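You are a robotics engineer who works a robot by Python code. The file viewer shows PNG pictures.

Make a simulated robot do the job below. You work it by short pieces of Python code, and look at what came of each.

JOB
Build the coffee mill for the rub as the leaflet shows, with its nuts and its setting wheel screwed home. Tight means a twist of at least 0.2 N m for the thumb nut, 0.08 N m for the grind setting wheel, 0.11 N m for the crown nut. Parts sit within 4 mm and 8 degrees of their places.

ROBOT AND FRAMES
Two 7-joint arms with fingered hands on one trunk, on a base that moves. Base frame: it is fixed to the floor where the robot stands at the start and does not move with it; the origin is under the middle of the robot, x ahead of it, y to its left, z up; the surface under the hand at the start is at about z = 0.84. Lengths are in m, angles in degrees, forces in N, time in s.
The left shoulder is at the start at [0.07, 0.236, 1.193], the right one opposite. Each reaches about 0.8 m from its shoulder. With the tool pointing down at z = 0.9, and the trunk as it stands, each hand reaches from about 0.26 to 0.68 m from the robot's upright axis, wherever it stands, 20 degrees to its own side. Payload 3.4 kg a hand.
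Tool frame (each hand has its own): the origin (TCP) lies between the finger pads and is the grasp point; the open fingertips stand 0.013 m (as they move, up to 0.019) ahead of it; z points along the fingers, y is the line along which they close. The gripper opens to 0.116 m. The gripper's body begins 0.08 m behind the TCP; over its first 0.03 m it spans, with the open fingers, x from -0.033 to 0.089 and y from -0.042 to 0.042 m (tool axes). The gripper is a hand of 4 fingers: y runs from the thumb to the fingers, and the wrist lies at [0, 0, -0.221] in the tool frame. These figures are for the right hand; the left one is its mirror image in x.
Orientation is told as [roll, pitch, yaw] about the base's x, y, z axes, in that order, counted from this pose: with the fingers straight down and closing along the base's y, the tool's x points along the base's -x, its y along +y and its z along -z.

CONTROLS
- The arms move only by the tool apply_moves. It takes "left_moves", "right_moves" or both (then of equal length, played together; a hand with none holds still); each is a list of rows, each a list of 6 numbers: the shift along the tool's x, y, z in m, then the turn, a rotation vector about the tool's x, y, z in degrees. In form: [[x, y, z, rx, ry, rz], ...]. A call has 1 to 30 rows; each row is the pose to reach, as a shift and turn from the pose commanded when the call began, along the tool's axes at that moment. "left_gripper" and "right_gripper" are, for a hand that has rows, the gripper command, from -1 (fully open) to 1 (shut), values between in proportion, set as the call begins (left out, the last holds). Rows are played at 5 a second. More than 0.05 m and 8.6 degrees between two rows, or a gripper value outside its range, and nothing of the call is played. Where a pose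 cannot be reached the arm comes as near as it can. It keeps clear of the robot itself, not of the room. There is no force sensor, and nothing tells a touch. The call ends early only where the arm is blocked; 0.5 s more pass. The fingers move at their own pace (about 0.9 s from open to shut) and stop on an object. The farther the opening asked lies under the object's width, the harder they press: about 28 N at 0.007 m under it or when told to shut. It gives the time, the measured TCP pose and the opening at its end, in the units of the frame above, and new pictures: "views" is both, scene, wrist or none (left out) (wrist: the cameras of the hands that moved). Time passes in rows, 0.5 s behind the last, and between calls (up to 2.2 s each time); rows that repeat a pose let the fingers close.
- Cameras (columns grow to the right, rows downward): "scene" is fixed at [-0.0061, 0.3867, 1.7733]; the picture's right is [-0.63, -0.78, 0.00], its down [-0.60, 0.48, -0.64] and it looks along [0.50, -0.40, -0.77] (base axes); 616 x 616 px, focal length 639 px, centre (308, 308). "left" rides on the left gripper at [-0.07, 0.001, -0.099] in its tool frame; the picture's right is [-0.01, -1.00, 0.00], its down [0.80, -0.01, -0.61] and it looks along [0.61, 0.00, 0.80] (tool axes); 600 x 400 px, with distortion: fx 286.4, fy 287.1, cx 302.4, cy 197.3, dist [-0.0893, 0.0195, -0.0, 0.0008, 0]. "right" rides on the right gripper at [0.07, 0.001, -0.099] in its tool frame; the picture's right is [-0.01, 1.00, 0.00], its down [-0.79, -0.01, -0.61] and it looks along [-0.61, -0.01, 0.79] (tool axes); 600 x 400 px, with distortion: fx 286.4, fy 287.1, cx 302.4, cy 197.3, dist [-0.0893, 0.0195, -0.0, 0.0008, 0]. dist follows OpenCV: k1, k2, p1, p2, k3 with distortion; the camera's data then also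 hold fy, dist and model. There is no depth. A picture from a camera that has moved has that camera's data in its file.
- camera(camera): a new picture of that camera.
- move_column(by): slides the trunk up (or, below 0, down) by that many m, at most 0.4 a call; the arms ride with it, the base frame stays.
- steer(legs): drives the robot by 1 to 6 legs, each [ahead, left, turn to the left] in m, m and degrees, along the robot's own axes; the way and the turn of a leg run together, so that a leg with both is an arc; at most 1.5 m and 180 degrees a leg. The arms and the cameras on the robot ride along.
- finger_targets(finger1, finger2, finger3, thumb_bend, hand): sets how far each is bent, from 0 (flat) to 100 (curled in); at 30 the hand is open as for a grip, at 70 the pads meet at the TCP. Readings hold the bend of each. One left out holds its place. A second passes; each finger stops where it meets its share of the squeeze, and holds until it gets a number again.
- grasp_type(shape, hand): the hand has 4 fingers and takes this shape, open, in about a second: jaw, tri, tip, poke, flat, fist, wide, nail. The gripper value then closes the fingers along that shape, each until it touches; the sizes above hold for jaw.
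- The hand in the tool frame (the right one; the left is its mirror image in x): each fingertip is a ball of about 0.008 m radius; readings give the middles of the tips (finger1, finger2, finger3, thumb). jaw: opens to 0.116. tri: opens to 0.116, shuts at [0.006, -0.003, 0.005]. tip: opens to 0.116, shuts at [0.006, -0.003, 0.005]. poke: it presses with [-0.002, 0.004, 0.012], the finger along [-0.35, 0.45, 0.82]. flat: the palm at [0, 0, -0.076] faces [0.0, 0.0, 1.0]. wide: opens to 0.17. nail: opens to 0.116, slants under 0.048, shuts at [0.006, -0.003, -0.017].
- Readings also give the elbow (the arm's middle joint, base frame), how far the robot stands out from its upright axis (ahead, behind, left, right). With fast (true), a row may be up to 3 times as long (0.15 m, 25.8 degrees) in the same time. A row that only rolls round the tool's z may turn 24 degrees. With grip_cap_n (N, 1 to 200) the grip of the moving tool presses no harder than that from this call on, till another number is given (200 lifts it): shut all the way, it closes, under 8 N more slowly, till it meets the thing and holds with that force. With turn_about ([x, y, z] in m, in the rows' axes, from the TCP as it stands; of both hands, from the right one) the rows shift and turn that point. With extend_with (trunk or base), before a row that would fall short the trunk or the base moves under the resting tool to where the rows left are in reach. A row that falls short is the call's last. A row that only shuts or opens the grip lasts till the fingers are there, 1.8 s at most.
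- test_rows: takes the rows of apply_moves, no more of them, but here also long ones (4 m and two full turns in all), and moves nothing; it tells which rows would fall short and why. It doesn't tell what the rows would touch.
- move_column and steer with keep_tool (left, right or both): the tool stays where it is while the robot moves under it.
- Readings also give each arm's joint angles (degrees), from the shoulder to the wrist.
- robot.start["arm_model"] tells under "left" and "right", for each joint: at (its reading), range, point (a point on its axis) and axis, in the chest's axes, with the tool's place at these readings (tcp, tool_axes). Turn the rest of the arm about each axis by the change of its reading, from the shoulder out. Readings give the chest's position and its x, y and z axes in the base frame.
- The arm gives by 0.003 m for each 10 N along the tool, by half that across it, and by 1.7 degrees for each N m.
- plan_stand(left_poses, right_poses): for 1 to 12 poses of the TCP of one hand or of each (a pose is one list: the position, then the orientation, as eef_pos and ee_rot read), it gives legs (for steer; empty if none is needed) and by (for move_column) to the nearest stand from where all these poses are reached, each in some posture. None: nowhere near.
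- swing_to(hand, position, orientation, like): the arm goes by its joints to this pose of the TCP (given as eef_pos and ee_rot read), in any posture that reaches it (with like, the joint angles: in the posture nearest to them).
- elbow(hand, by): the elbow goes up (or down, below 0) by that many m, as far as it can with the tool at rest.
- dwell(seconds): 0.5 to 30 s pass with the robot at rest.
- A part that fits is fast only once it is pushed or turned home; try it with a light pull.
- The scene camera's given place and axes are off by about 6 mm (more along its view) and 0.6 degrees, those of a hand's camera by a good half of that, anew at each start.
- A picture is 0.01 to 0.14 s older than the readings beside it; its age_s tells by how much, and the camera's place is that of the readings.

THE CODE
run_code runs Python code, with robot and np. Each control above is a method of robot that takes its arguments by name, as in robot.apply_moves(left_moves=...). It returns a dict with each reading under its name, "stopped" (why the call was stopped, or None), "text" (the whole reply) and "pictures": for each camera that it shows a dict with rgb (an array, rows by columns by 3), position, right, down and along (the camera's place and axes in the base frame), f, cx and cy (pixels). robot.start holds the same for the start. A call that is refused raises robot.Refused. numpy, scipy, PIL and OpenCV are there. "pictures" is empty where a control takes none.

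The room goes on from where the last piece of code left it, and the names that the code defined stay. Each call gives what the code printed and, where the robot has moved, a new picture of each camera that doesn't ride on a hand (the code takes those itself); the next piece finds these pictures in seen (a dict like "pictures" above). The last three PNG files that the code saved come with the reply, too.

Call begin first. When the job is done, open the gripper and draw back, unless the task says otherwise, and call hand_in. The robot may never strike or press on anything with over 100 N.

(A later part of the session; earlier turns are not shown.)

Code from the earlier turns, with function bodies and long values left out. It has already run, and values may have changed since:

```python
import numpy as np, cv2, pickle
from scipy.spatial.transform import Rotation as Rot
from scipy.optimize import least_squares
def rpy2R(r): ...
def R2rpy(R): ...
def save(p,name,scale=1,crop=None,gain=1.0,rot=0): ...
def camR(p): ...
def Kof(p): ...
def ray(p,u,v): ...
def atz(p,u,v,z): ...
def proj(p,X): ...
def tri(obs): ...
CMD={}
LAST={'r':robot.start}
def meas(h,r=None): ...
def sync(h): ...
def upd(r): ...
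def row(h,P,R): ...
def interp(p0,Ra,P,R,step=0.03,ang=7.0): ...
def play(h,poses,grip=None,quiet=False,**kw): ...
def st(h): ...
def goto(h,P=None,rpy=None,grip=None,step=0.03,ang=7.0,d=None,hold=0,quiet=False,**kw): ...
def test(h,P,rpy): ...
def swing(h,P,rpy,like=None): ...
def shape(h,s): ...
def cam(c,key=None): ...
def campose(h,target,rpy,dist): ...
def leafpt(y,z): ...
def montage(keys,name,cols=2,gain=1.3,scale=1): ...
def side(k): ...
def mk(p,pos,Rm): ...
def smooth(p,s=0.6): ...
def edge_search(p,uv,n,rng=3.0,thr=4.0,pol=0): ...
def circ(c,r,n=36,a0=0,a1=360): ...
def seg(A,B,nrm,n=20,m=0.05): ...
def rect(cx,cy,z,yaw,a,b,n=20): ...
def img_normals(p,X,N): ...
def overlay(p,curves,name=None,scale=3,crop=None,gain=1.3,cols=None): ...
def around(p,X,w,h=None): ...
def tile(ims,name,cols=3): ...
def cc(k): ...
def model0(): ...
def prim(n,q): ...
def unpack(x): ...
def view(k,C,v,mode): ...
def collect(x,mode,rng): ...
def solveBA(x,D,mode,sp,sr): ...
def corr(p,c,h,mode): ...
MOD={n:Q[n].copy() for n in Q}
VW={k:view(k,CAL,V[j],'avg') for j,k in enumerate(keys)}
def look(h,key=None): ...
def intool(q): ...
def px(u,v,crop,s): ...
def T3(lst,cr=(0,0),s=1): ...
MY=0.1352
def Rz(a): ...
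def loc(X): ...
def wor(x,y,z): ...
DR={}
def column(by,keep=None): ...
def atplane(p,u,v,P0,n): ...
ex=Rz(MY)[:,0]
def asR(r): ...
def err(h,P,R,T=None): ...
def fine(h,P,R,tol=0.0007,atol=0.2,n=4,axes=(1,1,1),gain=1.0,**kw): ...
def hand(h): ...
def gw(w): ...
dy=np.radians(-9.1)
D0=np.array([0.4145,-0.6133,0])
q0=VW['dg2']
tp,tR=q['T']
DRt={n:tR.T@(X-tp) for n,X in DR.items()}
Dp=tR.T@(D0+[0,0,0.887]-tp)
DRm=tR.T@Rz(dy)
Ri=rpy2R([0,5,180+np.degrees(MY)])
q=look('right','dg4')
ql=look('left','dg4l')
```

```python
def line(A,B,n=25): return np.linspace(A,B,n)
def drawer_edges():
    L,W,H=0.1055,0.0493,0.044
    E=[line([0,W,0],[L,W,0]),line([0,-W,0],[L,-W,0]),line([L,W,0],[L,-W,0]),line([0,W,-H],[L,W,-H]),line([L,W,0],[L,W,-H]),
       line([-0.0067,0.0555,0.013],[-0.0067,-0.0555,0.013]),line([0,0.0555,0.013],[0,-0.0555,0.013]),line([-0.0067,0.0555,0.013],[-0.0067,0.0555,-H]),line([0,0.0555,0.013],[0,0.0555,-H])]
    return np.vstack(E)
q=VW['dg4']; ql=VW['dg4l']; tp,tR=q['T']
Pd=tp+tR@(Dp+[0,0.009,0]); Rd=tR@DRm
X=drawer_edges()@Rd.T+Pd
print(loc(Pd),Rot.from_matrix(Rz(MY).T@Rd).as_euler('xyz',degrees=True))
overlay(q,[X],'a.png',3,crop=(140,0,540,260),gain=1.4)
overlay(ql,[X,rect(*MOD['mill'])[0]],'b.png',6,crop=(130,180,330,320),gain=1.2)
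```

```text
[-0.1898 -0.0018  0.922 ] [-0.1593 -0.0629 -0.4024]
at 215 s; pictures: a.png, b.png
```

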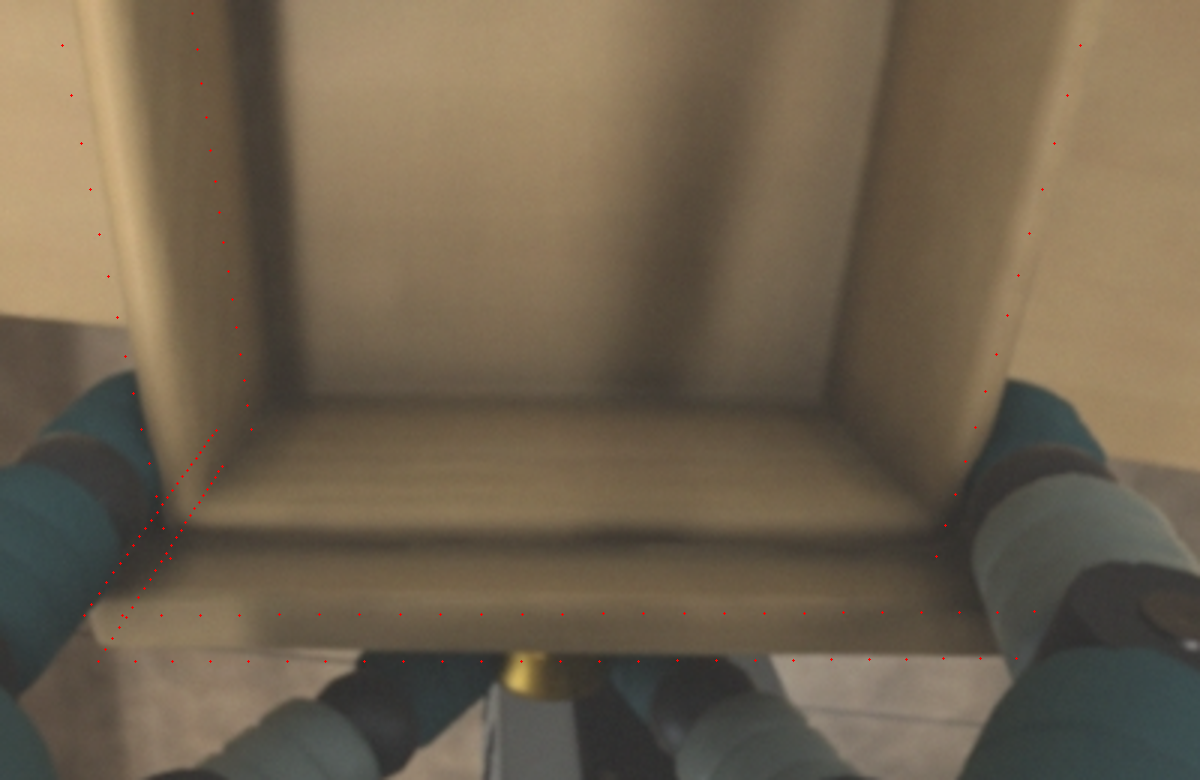

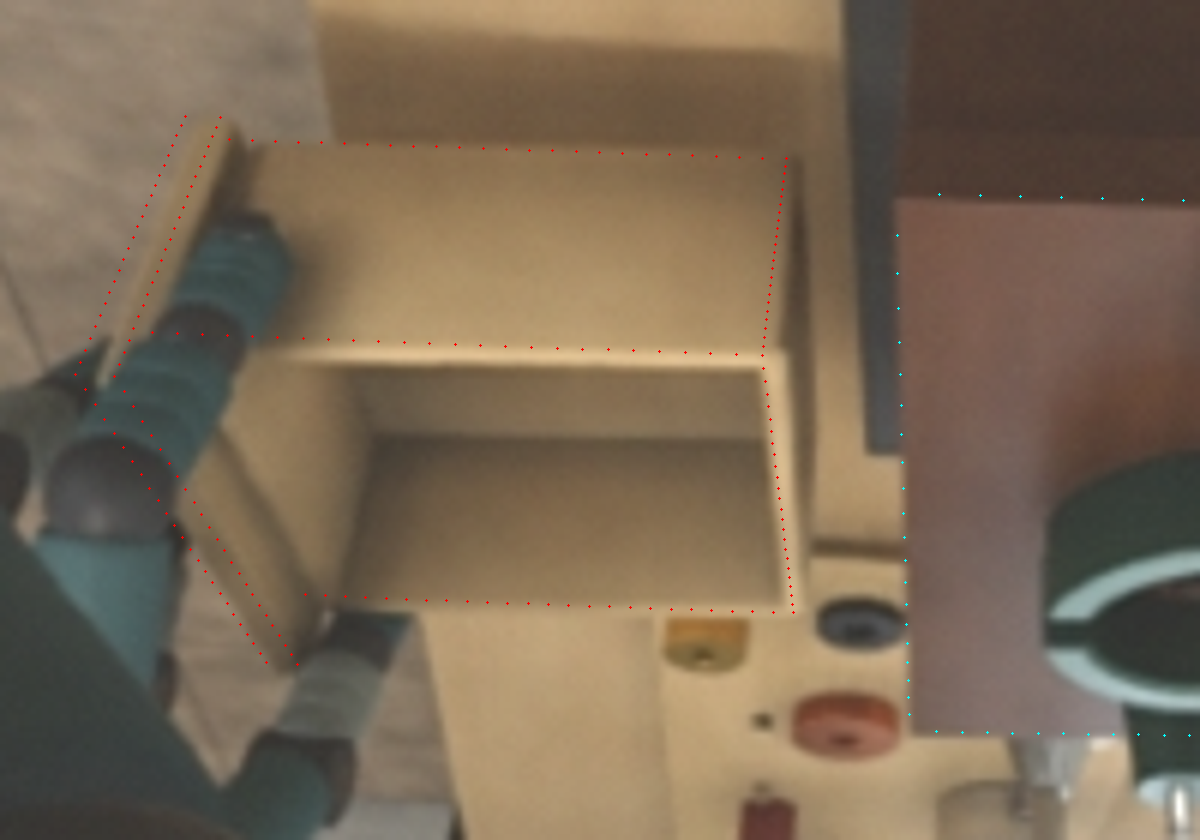

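```python
def fitpose(P0,R0_,pts,lines,prior=(0.01,5)):
    # pts: (view,Xlocal,uv); lines: (view,A,B,uv)
    def res(x):
        P=P0+x[:3]; R=Rot.from_rotvec(x[3:]).as_matrix()@R0_; r=[]
        for v,X,uv in pts: r+=list(proj(v,P+R@np.array(X))-uv)
        for v,A,B,uv in lines:
            o,d=ray(v,*uv); a=P+R@np.array(A)-o; b=P+R@np.array(B)-o; n=np.cross(a,b); r.append(286*(n@d)/np.linalg.norm(n))
        return np.r_[r,x[:3]/prior[0],np.degrees(x[3:])/prior[1]]
    s=least_squares(res,np.zeros(6),x_scale=1e-3); print('res',np.round(s.fun[:-6],1))
    return P0+s.x[:3],Rot.from_rotvec(s.x[3:]).as_matrix()@R0_
L_,W_,H_=0.1065,0.0495,0.044
A=lambda u,v:px(u,v,(140,0),3); B=lambda u,v:px(u,v,(130,180),6)
Pd2,Rd2=fitpose(Pd,Rd,[(ql,[L_,W_,0],B(783,351)),(ql,[L_,-W_,0],B(800,612)),(ql,[L_,W_,-H_],B(797,157)),(q,[0,0.0555,0.013],A(90,608)),(q,[-0.0067,0.0555,0.013],A(103,648))],
 [(q,[0,W_,0],[L_,W_,0],A(77,10)),(q,[0,W_,0],[L_,W_,0],A(136,375)),(q,[0,-W_,0],[L_,-W_,0],A(1103,3)),(q,[0,-W_,0],[L_,-W_,0],A(1008,375)),(q,[-0.0067,0.05,0.013],[-0.0067,-0.05,0.013],A(990,655)),
  (ql,[0,W_,0],[L_,W_,0],B(300,345)),(ql,[0,W_,-H_],[L_,W_,-H_],B(300,141)),(ql,[0,-W_,0],[L_,-W_,0],B(400,613))])
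print(loc(Pd2),Rot.from_matrix(Rz(MY).T@Rd2).as_euler('xyz',degrees=True))
Dp2=tR.T@(Pd2-tp); DRm2=tR.T@Rd2
def drawer_tool(xl,zt):
    Rt=Rz(MY)@DRm2.T; return wor(xl,0.0005,zt)-Rt@Dp2,Rt
P,Rt=drawer_tool(-0.178,0.9045); print(loc(P),R2rpy(Rt))
goto('right',P,Rt,step=0.008,hold=1)
fine('right',P,Rt,gain=0.7,n=2)
ql=look('left','dg5l'); q=look('right','dg5'); tp,tR=q['T']
X=drawer_edges()@(tR@DRm2).T+tp+tR@Dp2
op=np.vstack([line(wor(-0.06,0.052,0.8535),wor(-0.06,0.052,0.915)),line(wor(-0.06,-0.052,0.8535),wor(-0.06,-0.052,0.915)),line(wor(-0.06,-0.052,0.8535),wor(-0.06,0.052,0.8535))])
overlay(ql,[X,op],'b.png',6,crop=(130,160,330,310),gain=1.2)
```

```text
res [-0.8 -0.1  0.6 -0.3 -0.3 -0.  -0.4 -1.4 -0.2  1.3  0.8 -1.3 -1.   0.6 -0.1  0.5 -1.   1.3]
[-0.1886 -0.0031  0.9226] [-0.4779  1.3136 -0.7129]
[-0.185   0.0113  0.8962] [  -0.6171    6.3225 -171.8569]
right t 215.8 pos [0.2488 0.156  0.8948] rot [-0.8, 6.1, -172.0] dp_mm [-0.3  0.  -1.4] drot [ 0.1  0.2 -0.1] w 0.098 q [84.7, -15.4, -101.2, 98.6, -103.0, 82.1, 17.9]
  fine right err mm [-0.1  0.1  0.1] deg [-0.14 -0.19  0.13]
at 216 s; pictures: scene, b.png
```

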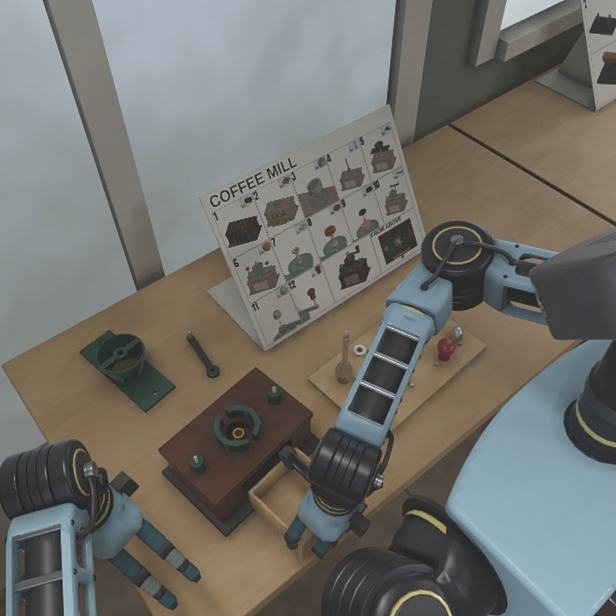

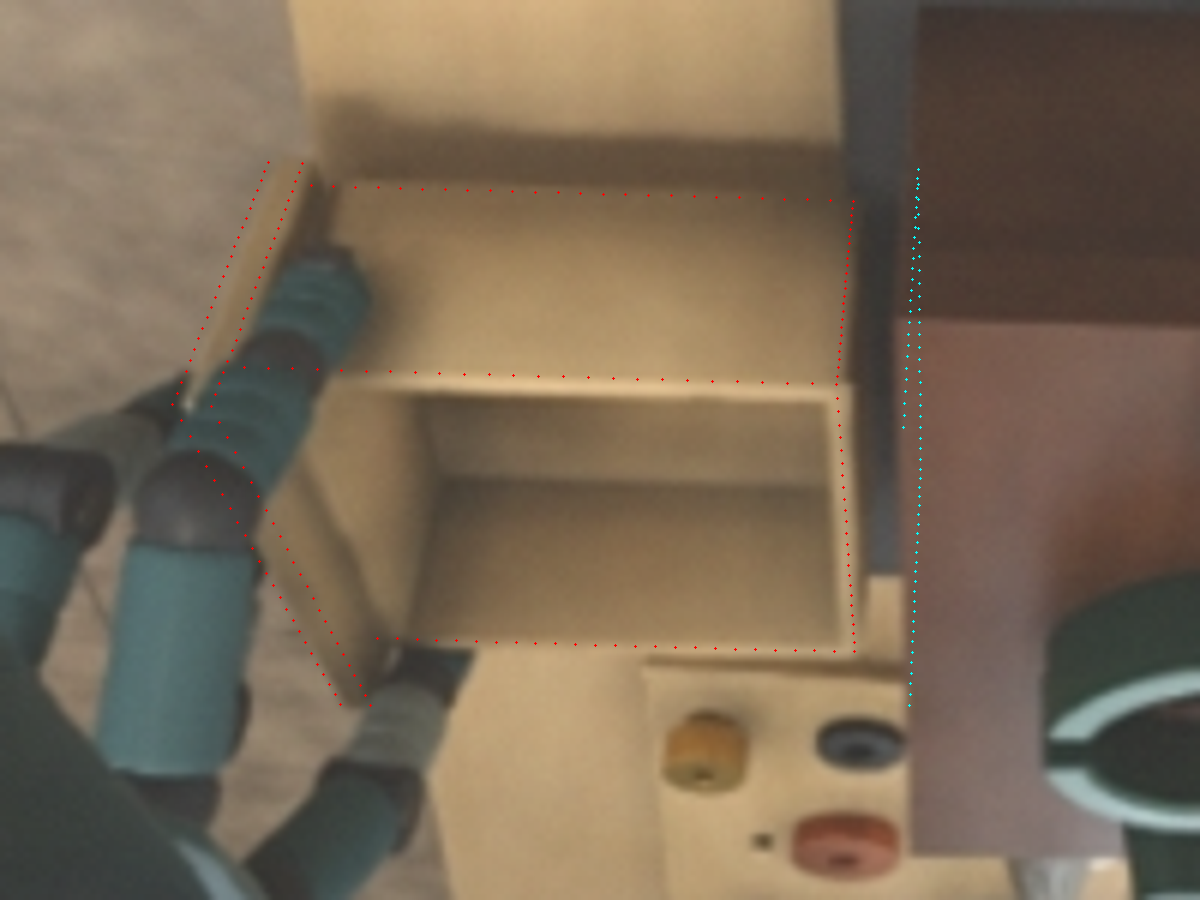

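```python
goto('right',d=[0,0,-0.0025],quiet=True)
goto('right',d=ex*0.022,step=0.004,hold=1); hand('right')
print(err('right',*drawer_tool(-0.156,0.902)))
goto('right',d=ex*0.026,step=0.004,hold=1); hand('right')
print(err('right',*drawer_tool(-0.130,0.902)))
ql=look('left','dg6l'); q=look('right','dg6'); tp,tR=q['T']
X=drawer_edges()@(tR@DRm2).T+tp+tR@Dp2
overlay(ql,[X,rect(*MOD['mill'])[0]],'b.png',4,crop=(140,130,440,330),gain=1.2)
overlay(q,[X,op],'a.png',2,gain=1.4)
```

```text
right t 217.8 pos [0.2715 0.1593 0.8941] rot [-0.8, 6.1, -172.0] dp_mm [0.6 0.4 0.4] drot [ 0.1  0.2 -0.1] w 0.098 q [84.6, -14.7, -101.3, 95.2, -102.6, 81.2, 14.0]
  right w 0.098 bend [28.0, 58.0, 72.0, 39.0] tips mm [[19.1, 67.8, 1.4], [-18.1, 23.5, 8.0], [-19.3, -6.4, 3.4], [18.4, -44.8, 7.6]]
(array([-0.0002, -0.0005, -0.0003]), array([-0.146 , -0.1912,  0.1244]))
right t 219.5 pos [0.2958 0.1623 0.8935] rot [-0.8, 6.1, -172.1] dp_mm [-0.8 -0.1 -0.2] drot [ 0.1  0.2 -0.2] w 0.0979 q [84.7, -14.2, -101.0, 91.2, -101.9, 80.5, 9.4]
  right w 0.0979 bend [28.0, 58.0, 72.0, 39.0] tips mm [[19.1, 67.8, 1.4], [-18.1, 23.5, 8.0], [-19.3, -6.4, 3.4], [18.4, -44.8, 7.6]]
(array([0.0012, 0.0005, 0.0005]), array([-0.1239, -0.2007,  0.2162]))
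at 219 s; pictures: scene, b.png, a.png
```

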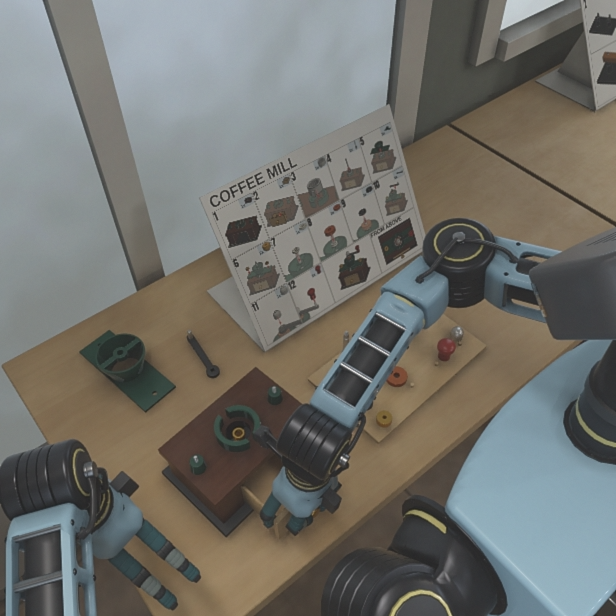

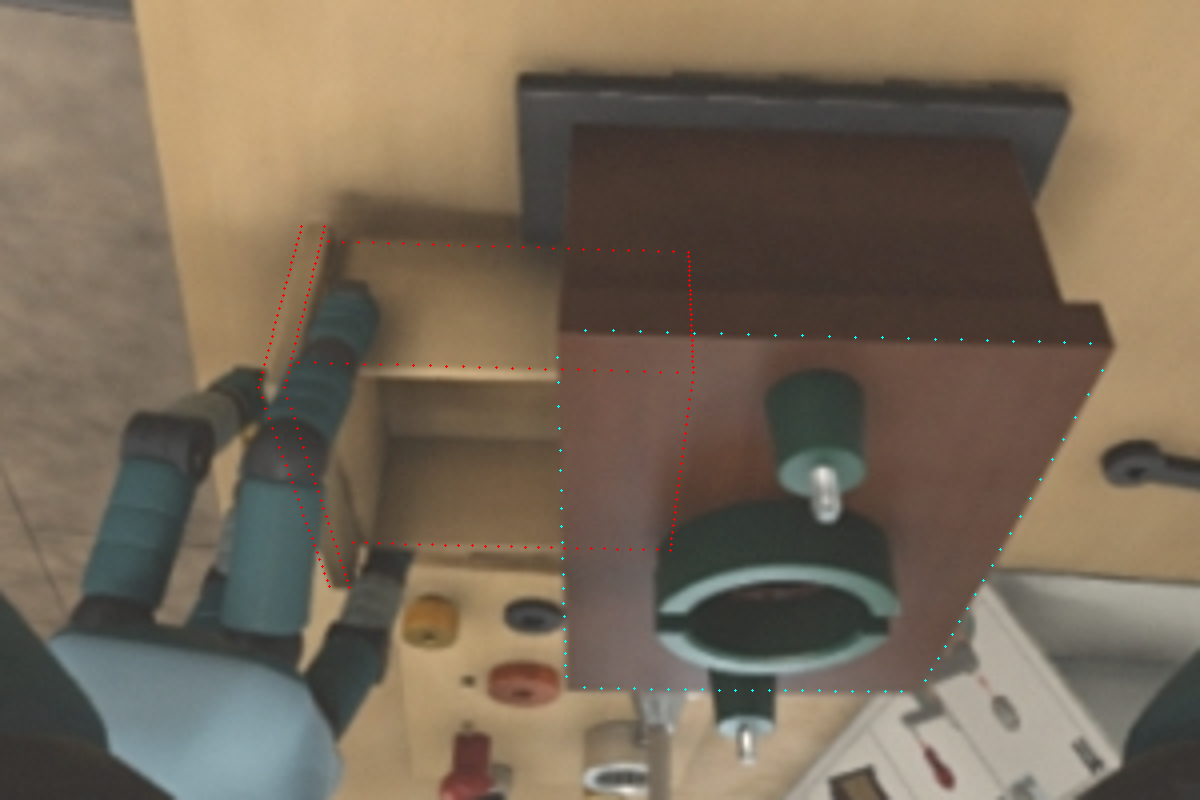

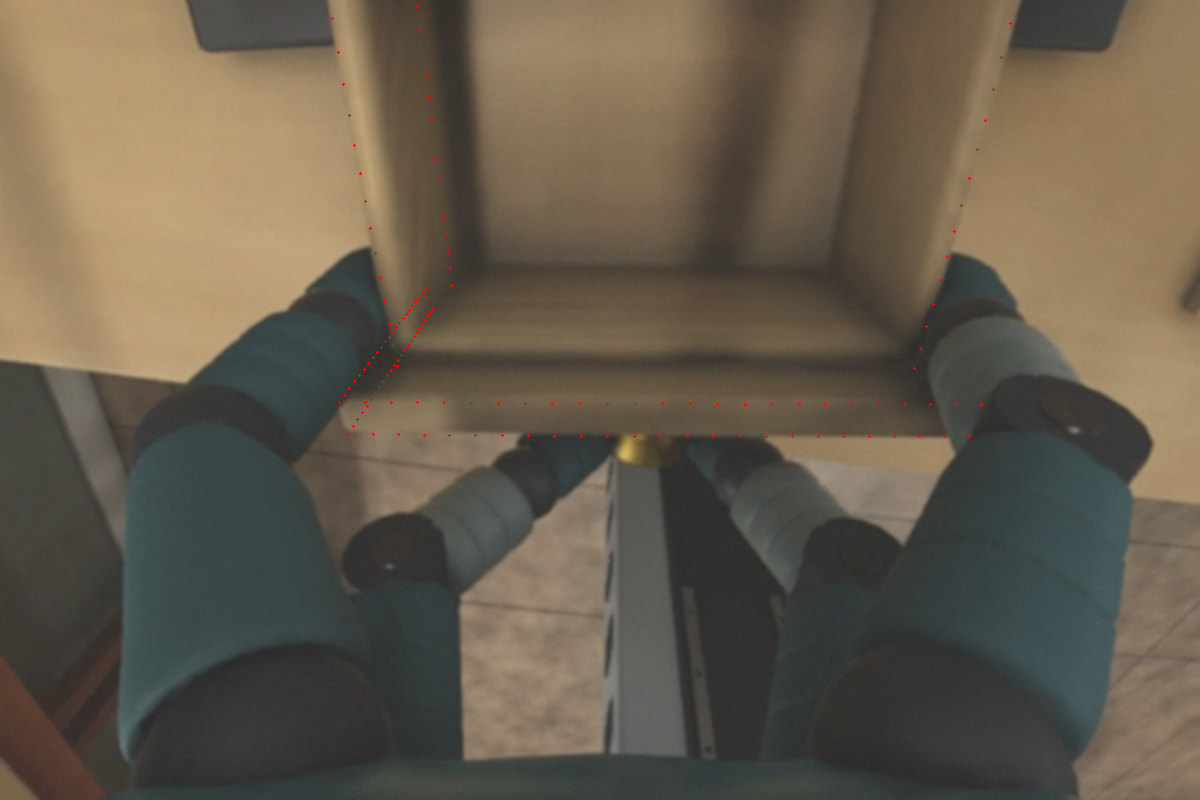

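```python
goto('right',d=[0,0,-0.002],quiet=True)
goto('right',d=ex*0.020,step=0.004,hold=1); print(err('right',*drawer_tool(-0.110,0.900)))
goto('right',d=ex*0.023,step=0.004,hold=1); hand('right')
print(err('right',*drawer_tool(-0.087,0.900)))
ql=look('left','dg7l'); q=look('right','dg7'); tp,tR=q['T']
X=drawer_edges()@(tR@DRm2).T+tp+tR@Dp2
overlay(ql,[X,rect(*MOD['mill'])[0]],'b.png',4,crop=(140,130,440,330),gain=1.2)
overlay(q,[X,op],'a.png',2,gain=1.4)
```

```text
right t 221.6 pos [0.3148 0.1633 0.8913] rot [-0.8, 6.2, -172.1] dp_mm [-1.6 -1.8 -0.4] drot [ 0.2  0.1 -0.2] w 0.098 q [84.5, -14.1, -101.0, 87.4, -101.5, 79.8, 5.7]
(array([0.0008, 0.001 , 0.    ]), array([-0.1199, -0.0929,  0.2201]))
right t 223.2 pos [0.3385 0.1689 0.8921] rot [-0.8, 6.1, -172.0] dp_mm [-0.7  0.7  0.4] drot [ 0.1  0.2 -0.1] w 0.098 q [84.5, -14.4, -100.6, 82.8, -100.7, 79.4, 1.2]
  right w 0.098 bend [28.0, 58.0, 72.0, 39.0] tips mm [[19.1, 67.8, 1.4], [-18.1, 23.5, 8.0], [-19.3, -6.4, 3.4], [18.4, -44.8, 7.6]]
(array([ 0.0005, -0.0006,  0.0001]), array([-0.1563, -0.2286,  0.1259]))
at 223 s; pictures: scene, b.png, a.png
```

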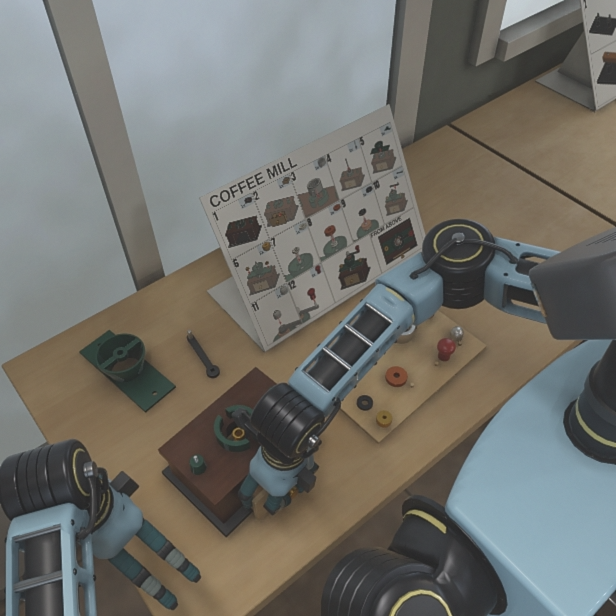

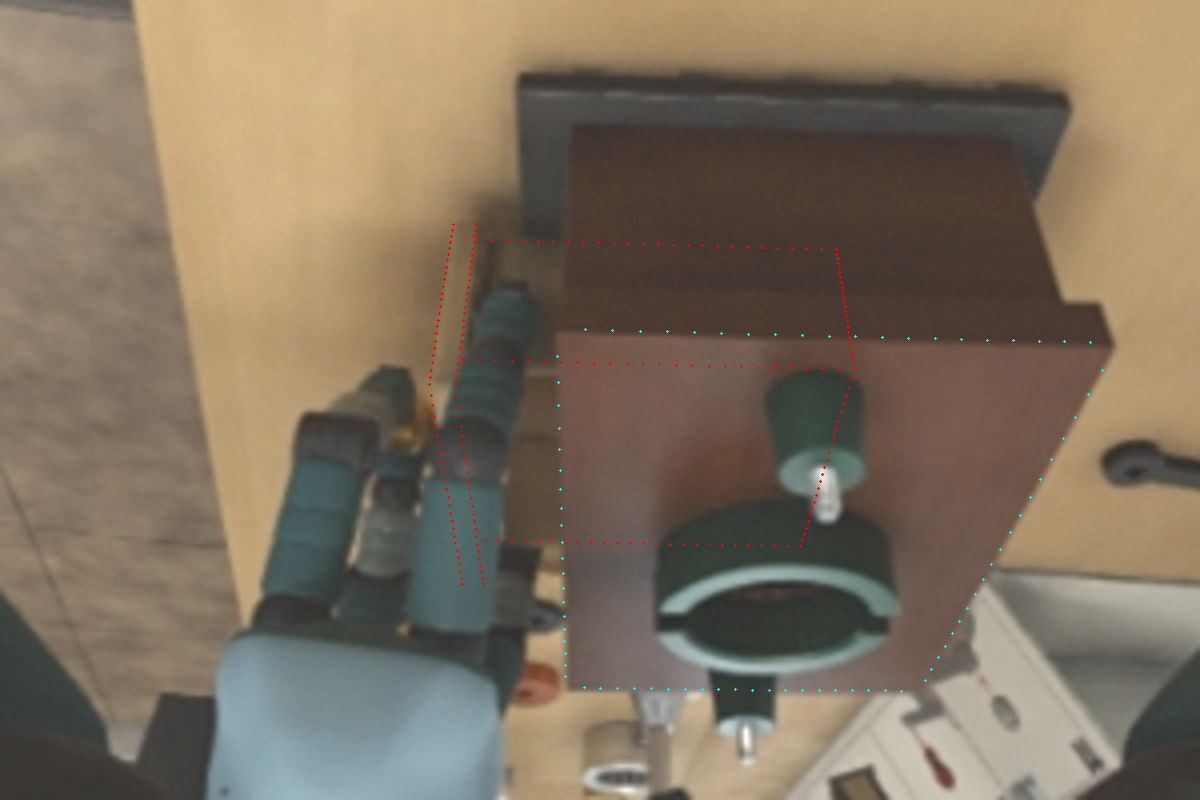

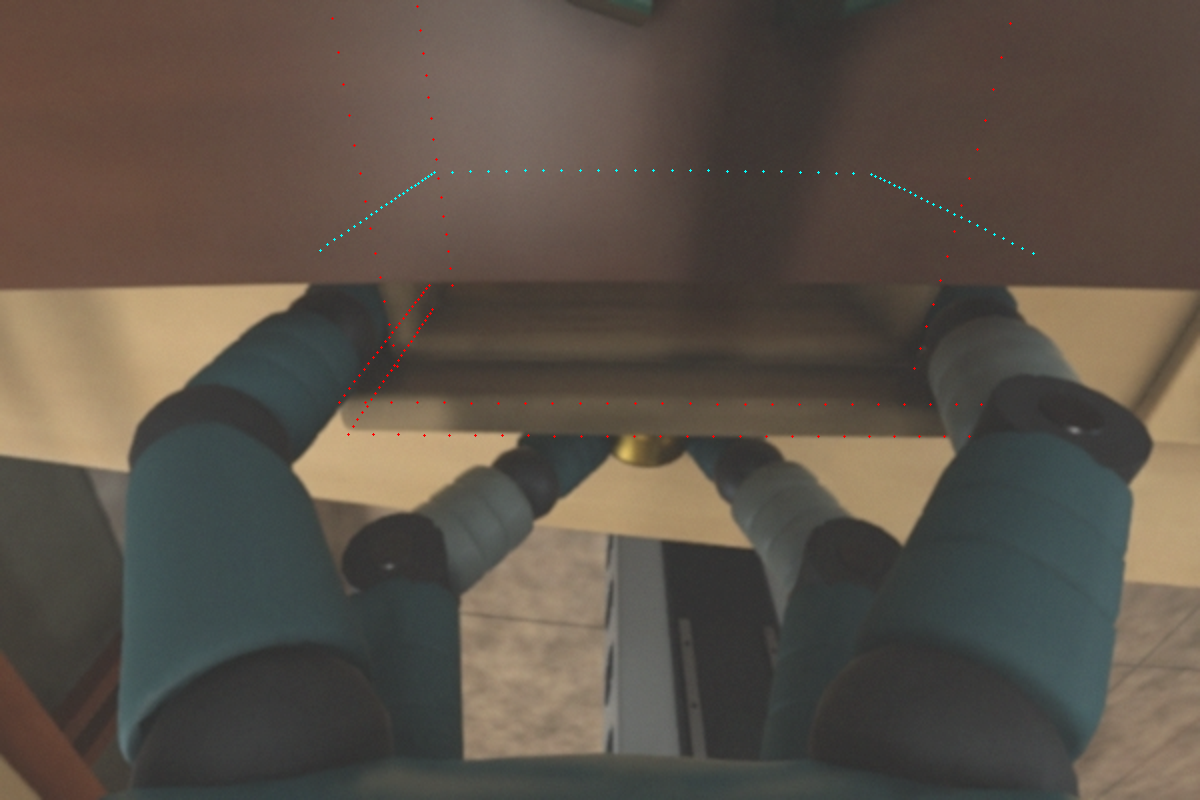

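```python
goto('right',d=[0,0,-0.0015],quiet=True,hold=1)
r=upd(robot.finger_targets(finger1=15,finger2=48,finger3=58,thumb_bend=22,hand='right')); hand('right')
shape('right','wide'); hand('right')
goto('right',d=-ex*0.03+Rz(MY)[:,1]*(-0.010),step=0.01,quiet=True)
goto('right',d=-ex*0.02,step=0.01,hold=1)
ql=look('left','dg8l'); q=look('right','dg8')
X=drawer_edges()@Rz(MY).T+wor(-0.087,0.0005,0.8985)
overlay(ql,[X,rect(*MOD['mill'])[0]],'b.png',4,crop=(140,130,440,330),gain=1.2)
overlay(q,[X,op],'a.png',2,gain=1.4)
```

```text
right w 0.1371 bend [16.0, 46.0, 59.0, 26.0] tips mm [[18.8, 79.3, -1.8], [-18.7, 41.9, 5.6], [-19.3, -24.8, 5.4], [19.1, -72.8, 2.1]]
  right w 0.1673 bend [0.0, 0.0, 3.0, 4.0] tips mm [[19.0, 93.2, -12.8], [-19.2, 93.0, -11.8], [-18.6, -89.7, -10.0], [19.3, -92.7, -13.4]]
right t 228.3 pos [0.2926 0.1521 0.8897] rot [-0.9, 6.4, -172.1] dp_mm [ 1.6  0.5 -0.5] drot [ 0.3 -0.  -0.2] w 0.1685 q [84.9, -12.4, -101.8, 94.4, -102.6, 80.1, 11.1]
at 228 s; pictures: scene, b.png, a.png
```

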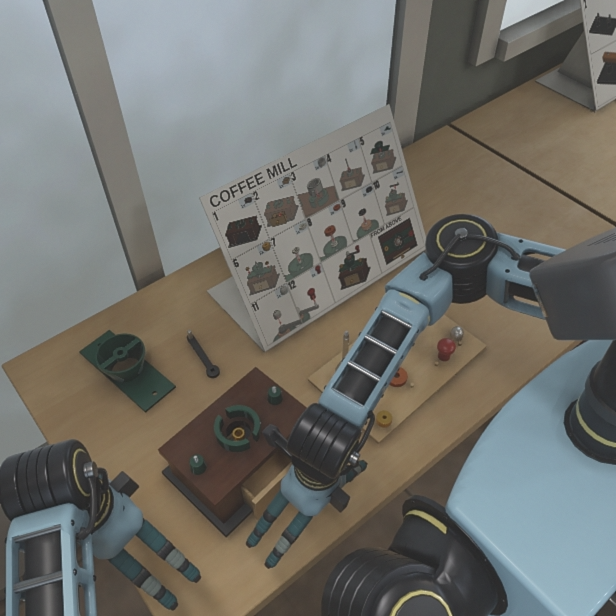

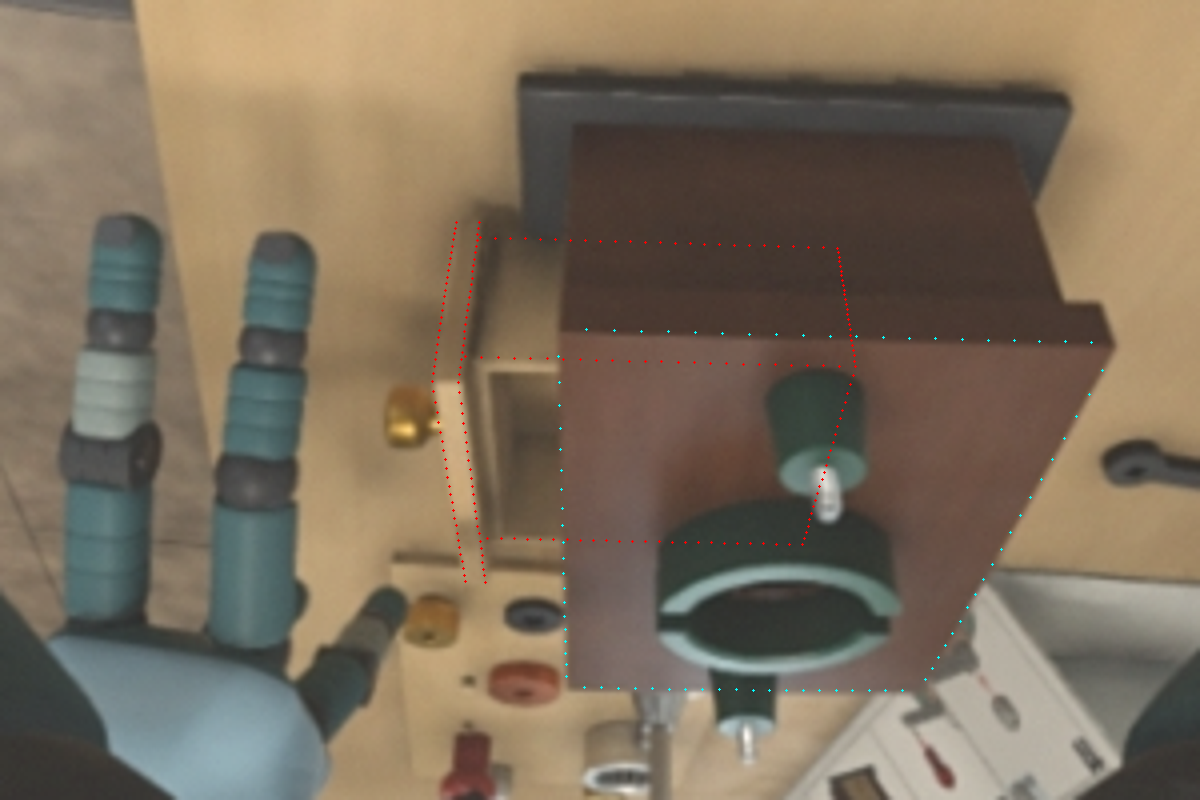

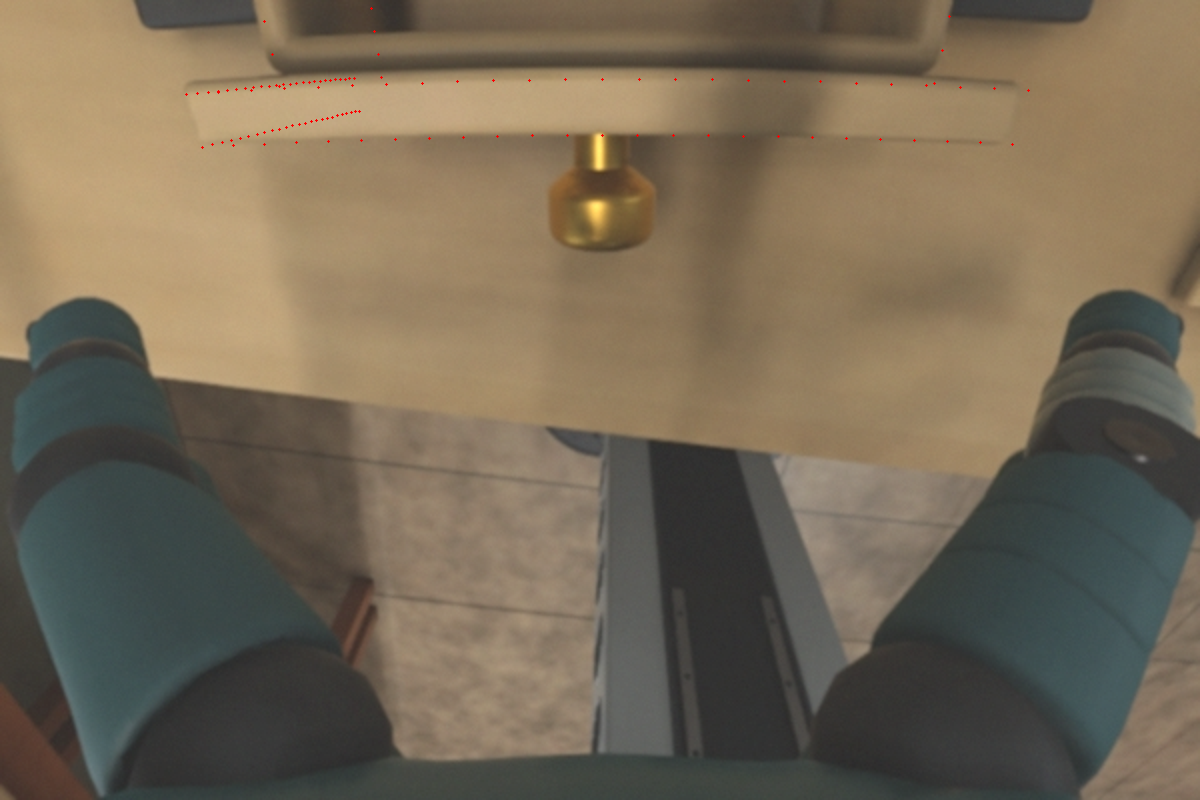

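```python
shape('right','jaw')
Rp=rpy2R([0,12,180+np.degrees(MY)])
goto('right',wor(-0.140,0,0.885),Rp,grip=gw(0.042),step=0.008,hold=3,grip_cap_n=200)
fine('right',wor(-0.140,0,0.885),Rp,gain=0.7,n=1)
for dx in(0.018,0.018,0.007,0.003,0.0015):
    goto('right',d=ex*dx,step=0.004,hold=1,quiet=True)
    q=look('right'); ql=look('left'); print(loc(q['T'][0]),loc(CMD['right'][0]))
hand('right')
X=drawer_edges()@Rz(MY).T+wor(-0.060,0.0005,0.8985)
overlay(ql,[X,rect(*MOD['mill'])[0]],'b.png',4,crop=(140,130,440,330),gain=1.2)
overlay(q,[X,rect(*MOD['mill'])[0]],'a.png',2,gain=1.4)
```

```text
right t 230.6 pos [0.2959 0.151  0.8841] rot [-0.2, 12.0, -172.4] dp_mm [ 0.7  0.2 -0.9] drot [ 0.2  0.  -0.1] w 0.0435 q [86.2, -13.8, -104.3, 96.3, -107.3, 80.0, 15.9]
  fine right err mm [-1.  -0.4  0.4] deg [-0.22  0.02  0.07]
  fine right err mm [ 0.1 -0.2 -0.9] deg [-0.16 -0.04  0.08]
[-0.1241  0.0002  0.8842] [-0.1228 -0.0002  0.8853]
[-0.1042 -0.0003  0.8844] [-0.1048 -0.0002  0.8853]
[-0.0984  0.0005  0.8853] [-0.0978 -0.0002  0.8853]
[-0.095  -0.001   0.8847] [-0.0948 -0.0002  0.8853]
[-0.094  -0.0002  0.8858] [-0.0933 -0.0002  0.8853]
  right w 0.0414 bend [55.0, 56.0, 56.0, 56.0] tips mm [[18.4, 28.8, 4.6], [-19.7, 29.1, 3.0], [-18.9, -28.4, 5.1], [18.1, -28.3, 4.4]]
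at 236 s; pictures: scene, b.png, a.png
```

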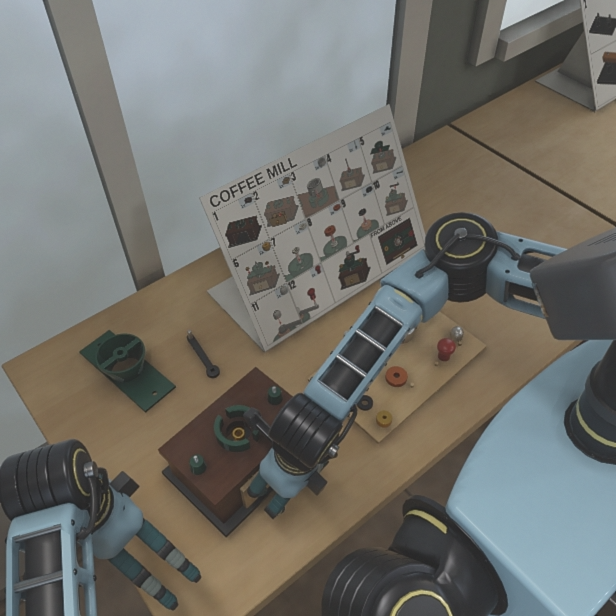

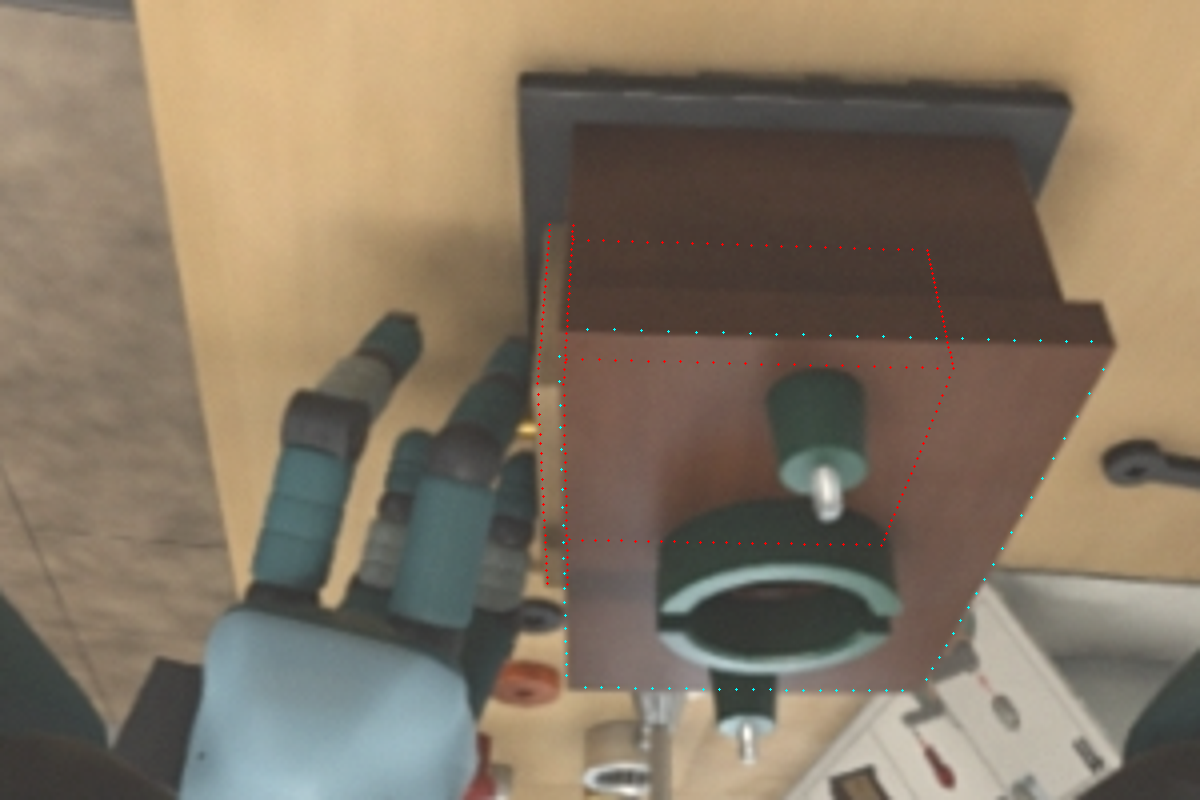

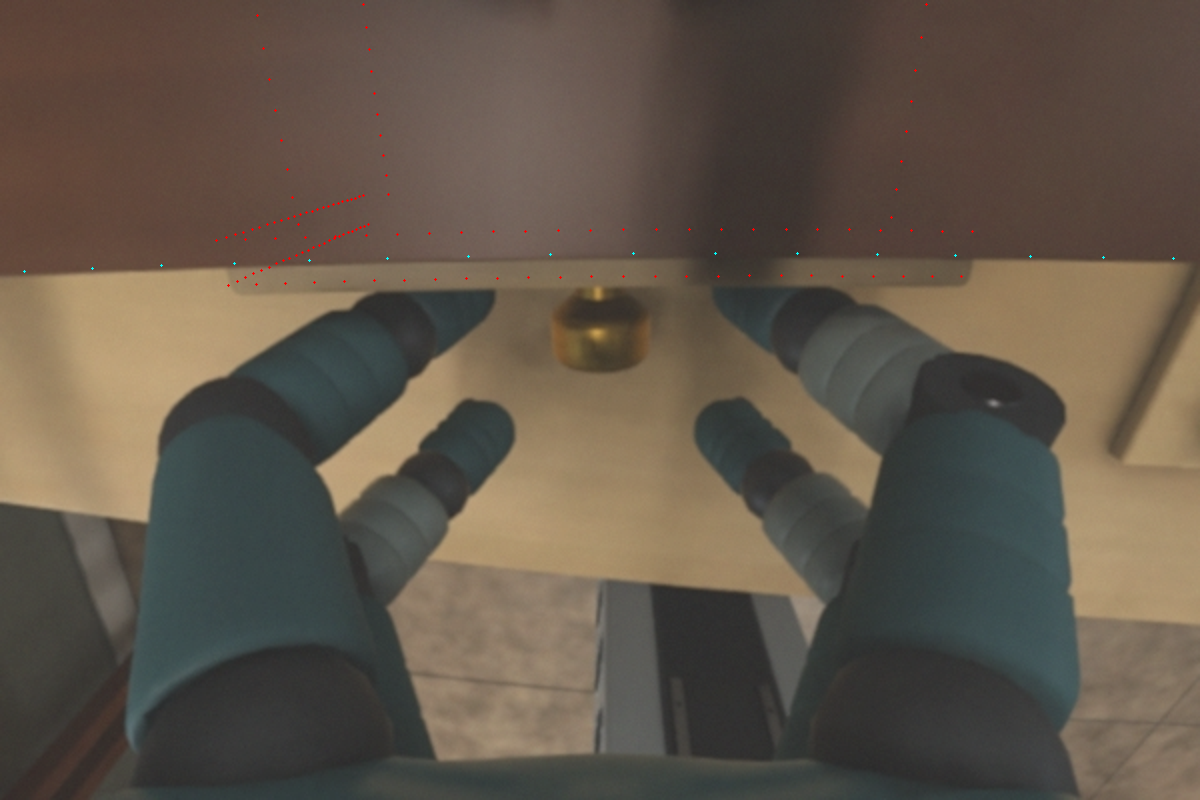

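```python
def shiftof(a,b,box):
    x0,y0,x1,y1=box
    A=cv2.cvtColor(np.asarray(a['rgb']),cv2.COLOR_RGB2GRAY).astype(np.float32); B=cv2.cvtColor(np.asarray(b['rgb']),cv2.COLOR_RGB2GRAY).astype(np.float32)
    W=np.array([[1,0,x0],[0,1,y0]],np.float32)
    try:
        c,W=cv2.findTransformECC(A[y0:y1,x0:x1],B,W,cv2.MOTION_TRANSLATION,(3,100,1e-6),None,3)
    except Exception as e: return None
    return np.round([W[0,2]-x0,W[1,2]-y0,c],3)
ref=ql
print('mill vs before',shiftof(VW['dg6l'],ql,(320,140,430,280)))
for i in range(4):
    goto('right',d=ex*0.001,hold=1,quiet=True)
    q=look('right'); ql=look('left'); s1=shiftof(ref,ql,(320,140,430,280)); print(loc(q['T'][0]),loc(CMD['right'][0]),'mill',s1,'plate',shiftof(ref,ql,(272,182,284,210)))
    if abs(s1[0])>0.25: break
hand('right')
overlay(ql,[X,rect(*MOD['mill'])[0]],'b.png',6,crop=(220,160,370,300),gain=1.5)
```

```text
mill vs before [ 0.277 -0.196  0.998]
[-0.0935  0.      0.8857] [-0.0923 -0.0002  0.8853] mill [ 0.212 -0.043  0.999] plate [0.249 0.175 0.989]
[-0.0939  0.0005  0.8852] [-0.0913 -0.0002  0.8853] mill [ 0.456 -0.15   0.999] plate [0.613 0.064 0.989]
  right w 0.0417 bend [55.0, 56.0, 56.0, 56.0] tips mm [[18.4, 28.8, 4.6], [-19.7, 29.1, 3.0], [-18.9, -28.4, 5.1], [19.0, -28.6, 5.4]]
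at 238 s; pictures: scene, b.png
```

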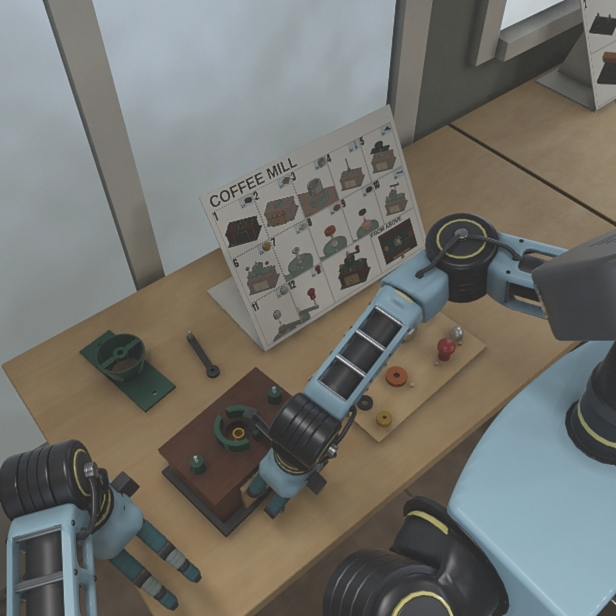

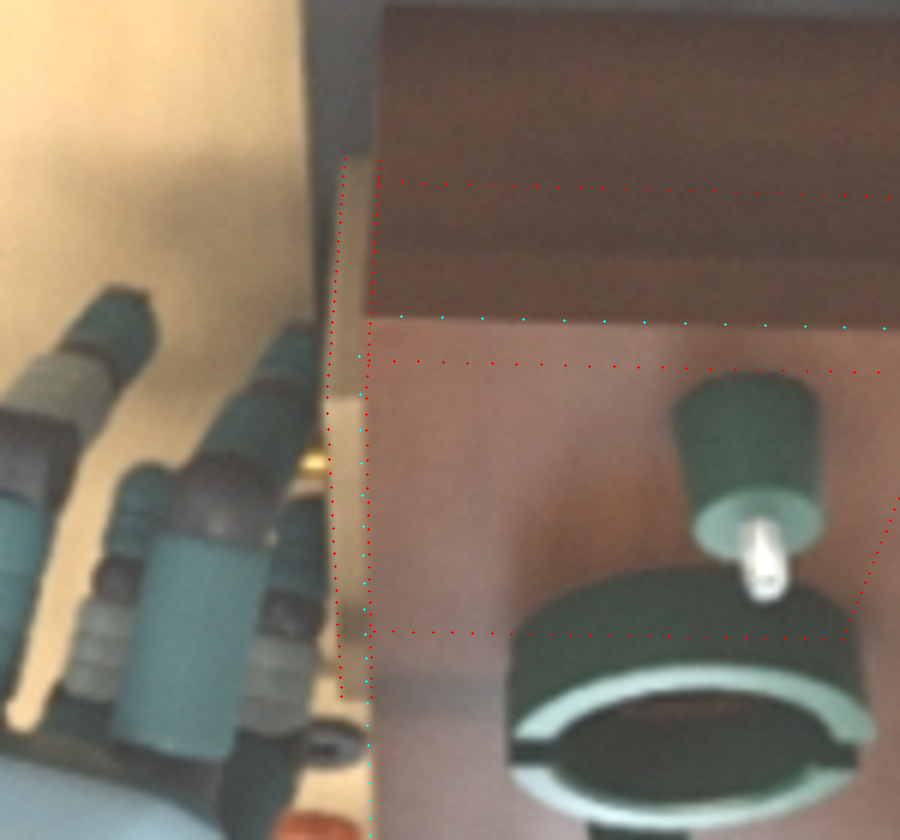

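```python
goto('right',d=-ex*0.035,step=0.008,quiet=True,hold=1)
ql=look('left'); print('mill vs before',shiftof(VW['dg6l'],ql,(320,140,430,280)))
goto('right',d=[0,0,0.14],quiet=True)
shape('right','wide')
goto('right',[0.42,-0.10,1.06],[0,15,180],quiet=True)
ims=[]
for i,(t,rpy,d) in enumerate([([0.455,-0.20,0.875],[0,30,180],0.20),([0.455,-0.20,0.875],[0,10,110],0.20)]):
    P=campose('right',t,rpy,d); print(P)
    goto('right',P+[0,0,0.02],rpy,hold=2)
    q=look('right','rg%d'%i); save(q,'%s.png'%'ab'[i],5,crop=(190,110,430,290),gain=1.4)
overlay(ql,[X,rect(*MOD['mill'])[0]],'c.png',6,crop=(220,160,370,300),gain=1.5)
```

```text
mill vs before [ 0.199 -0.083  0.999]
[ 0.4705 -0.199   0.9521]
right t 245.9 pos [ 0.4705 -0.2003  0.9708] rot [0.2, 30.1, -179.9] dp_mm [-0.  -1.3 -1.3] drot [-0.2 -0.1 -0. ] w 0.1679 q [86.5, 64.3, -93.2, 131.4, -124.0, 75.5, -18.2]
[ 0.47   -0.2382  0.9421]
right t 248.5 pos [ 0.469  -0.2395  0.9604] rot [-0.2, 10.0, 110.0] dp_mm [-1.  -1.3 -1.7] drot [ 0.1 -0.2  0. ] w 0.1679 q [85.8, 53.0, -87.9, 108.5, -101.1, 95.2, 35.0]
at 249 s; pictures: scene, a.png, b.png, c.png
```

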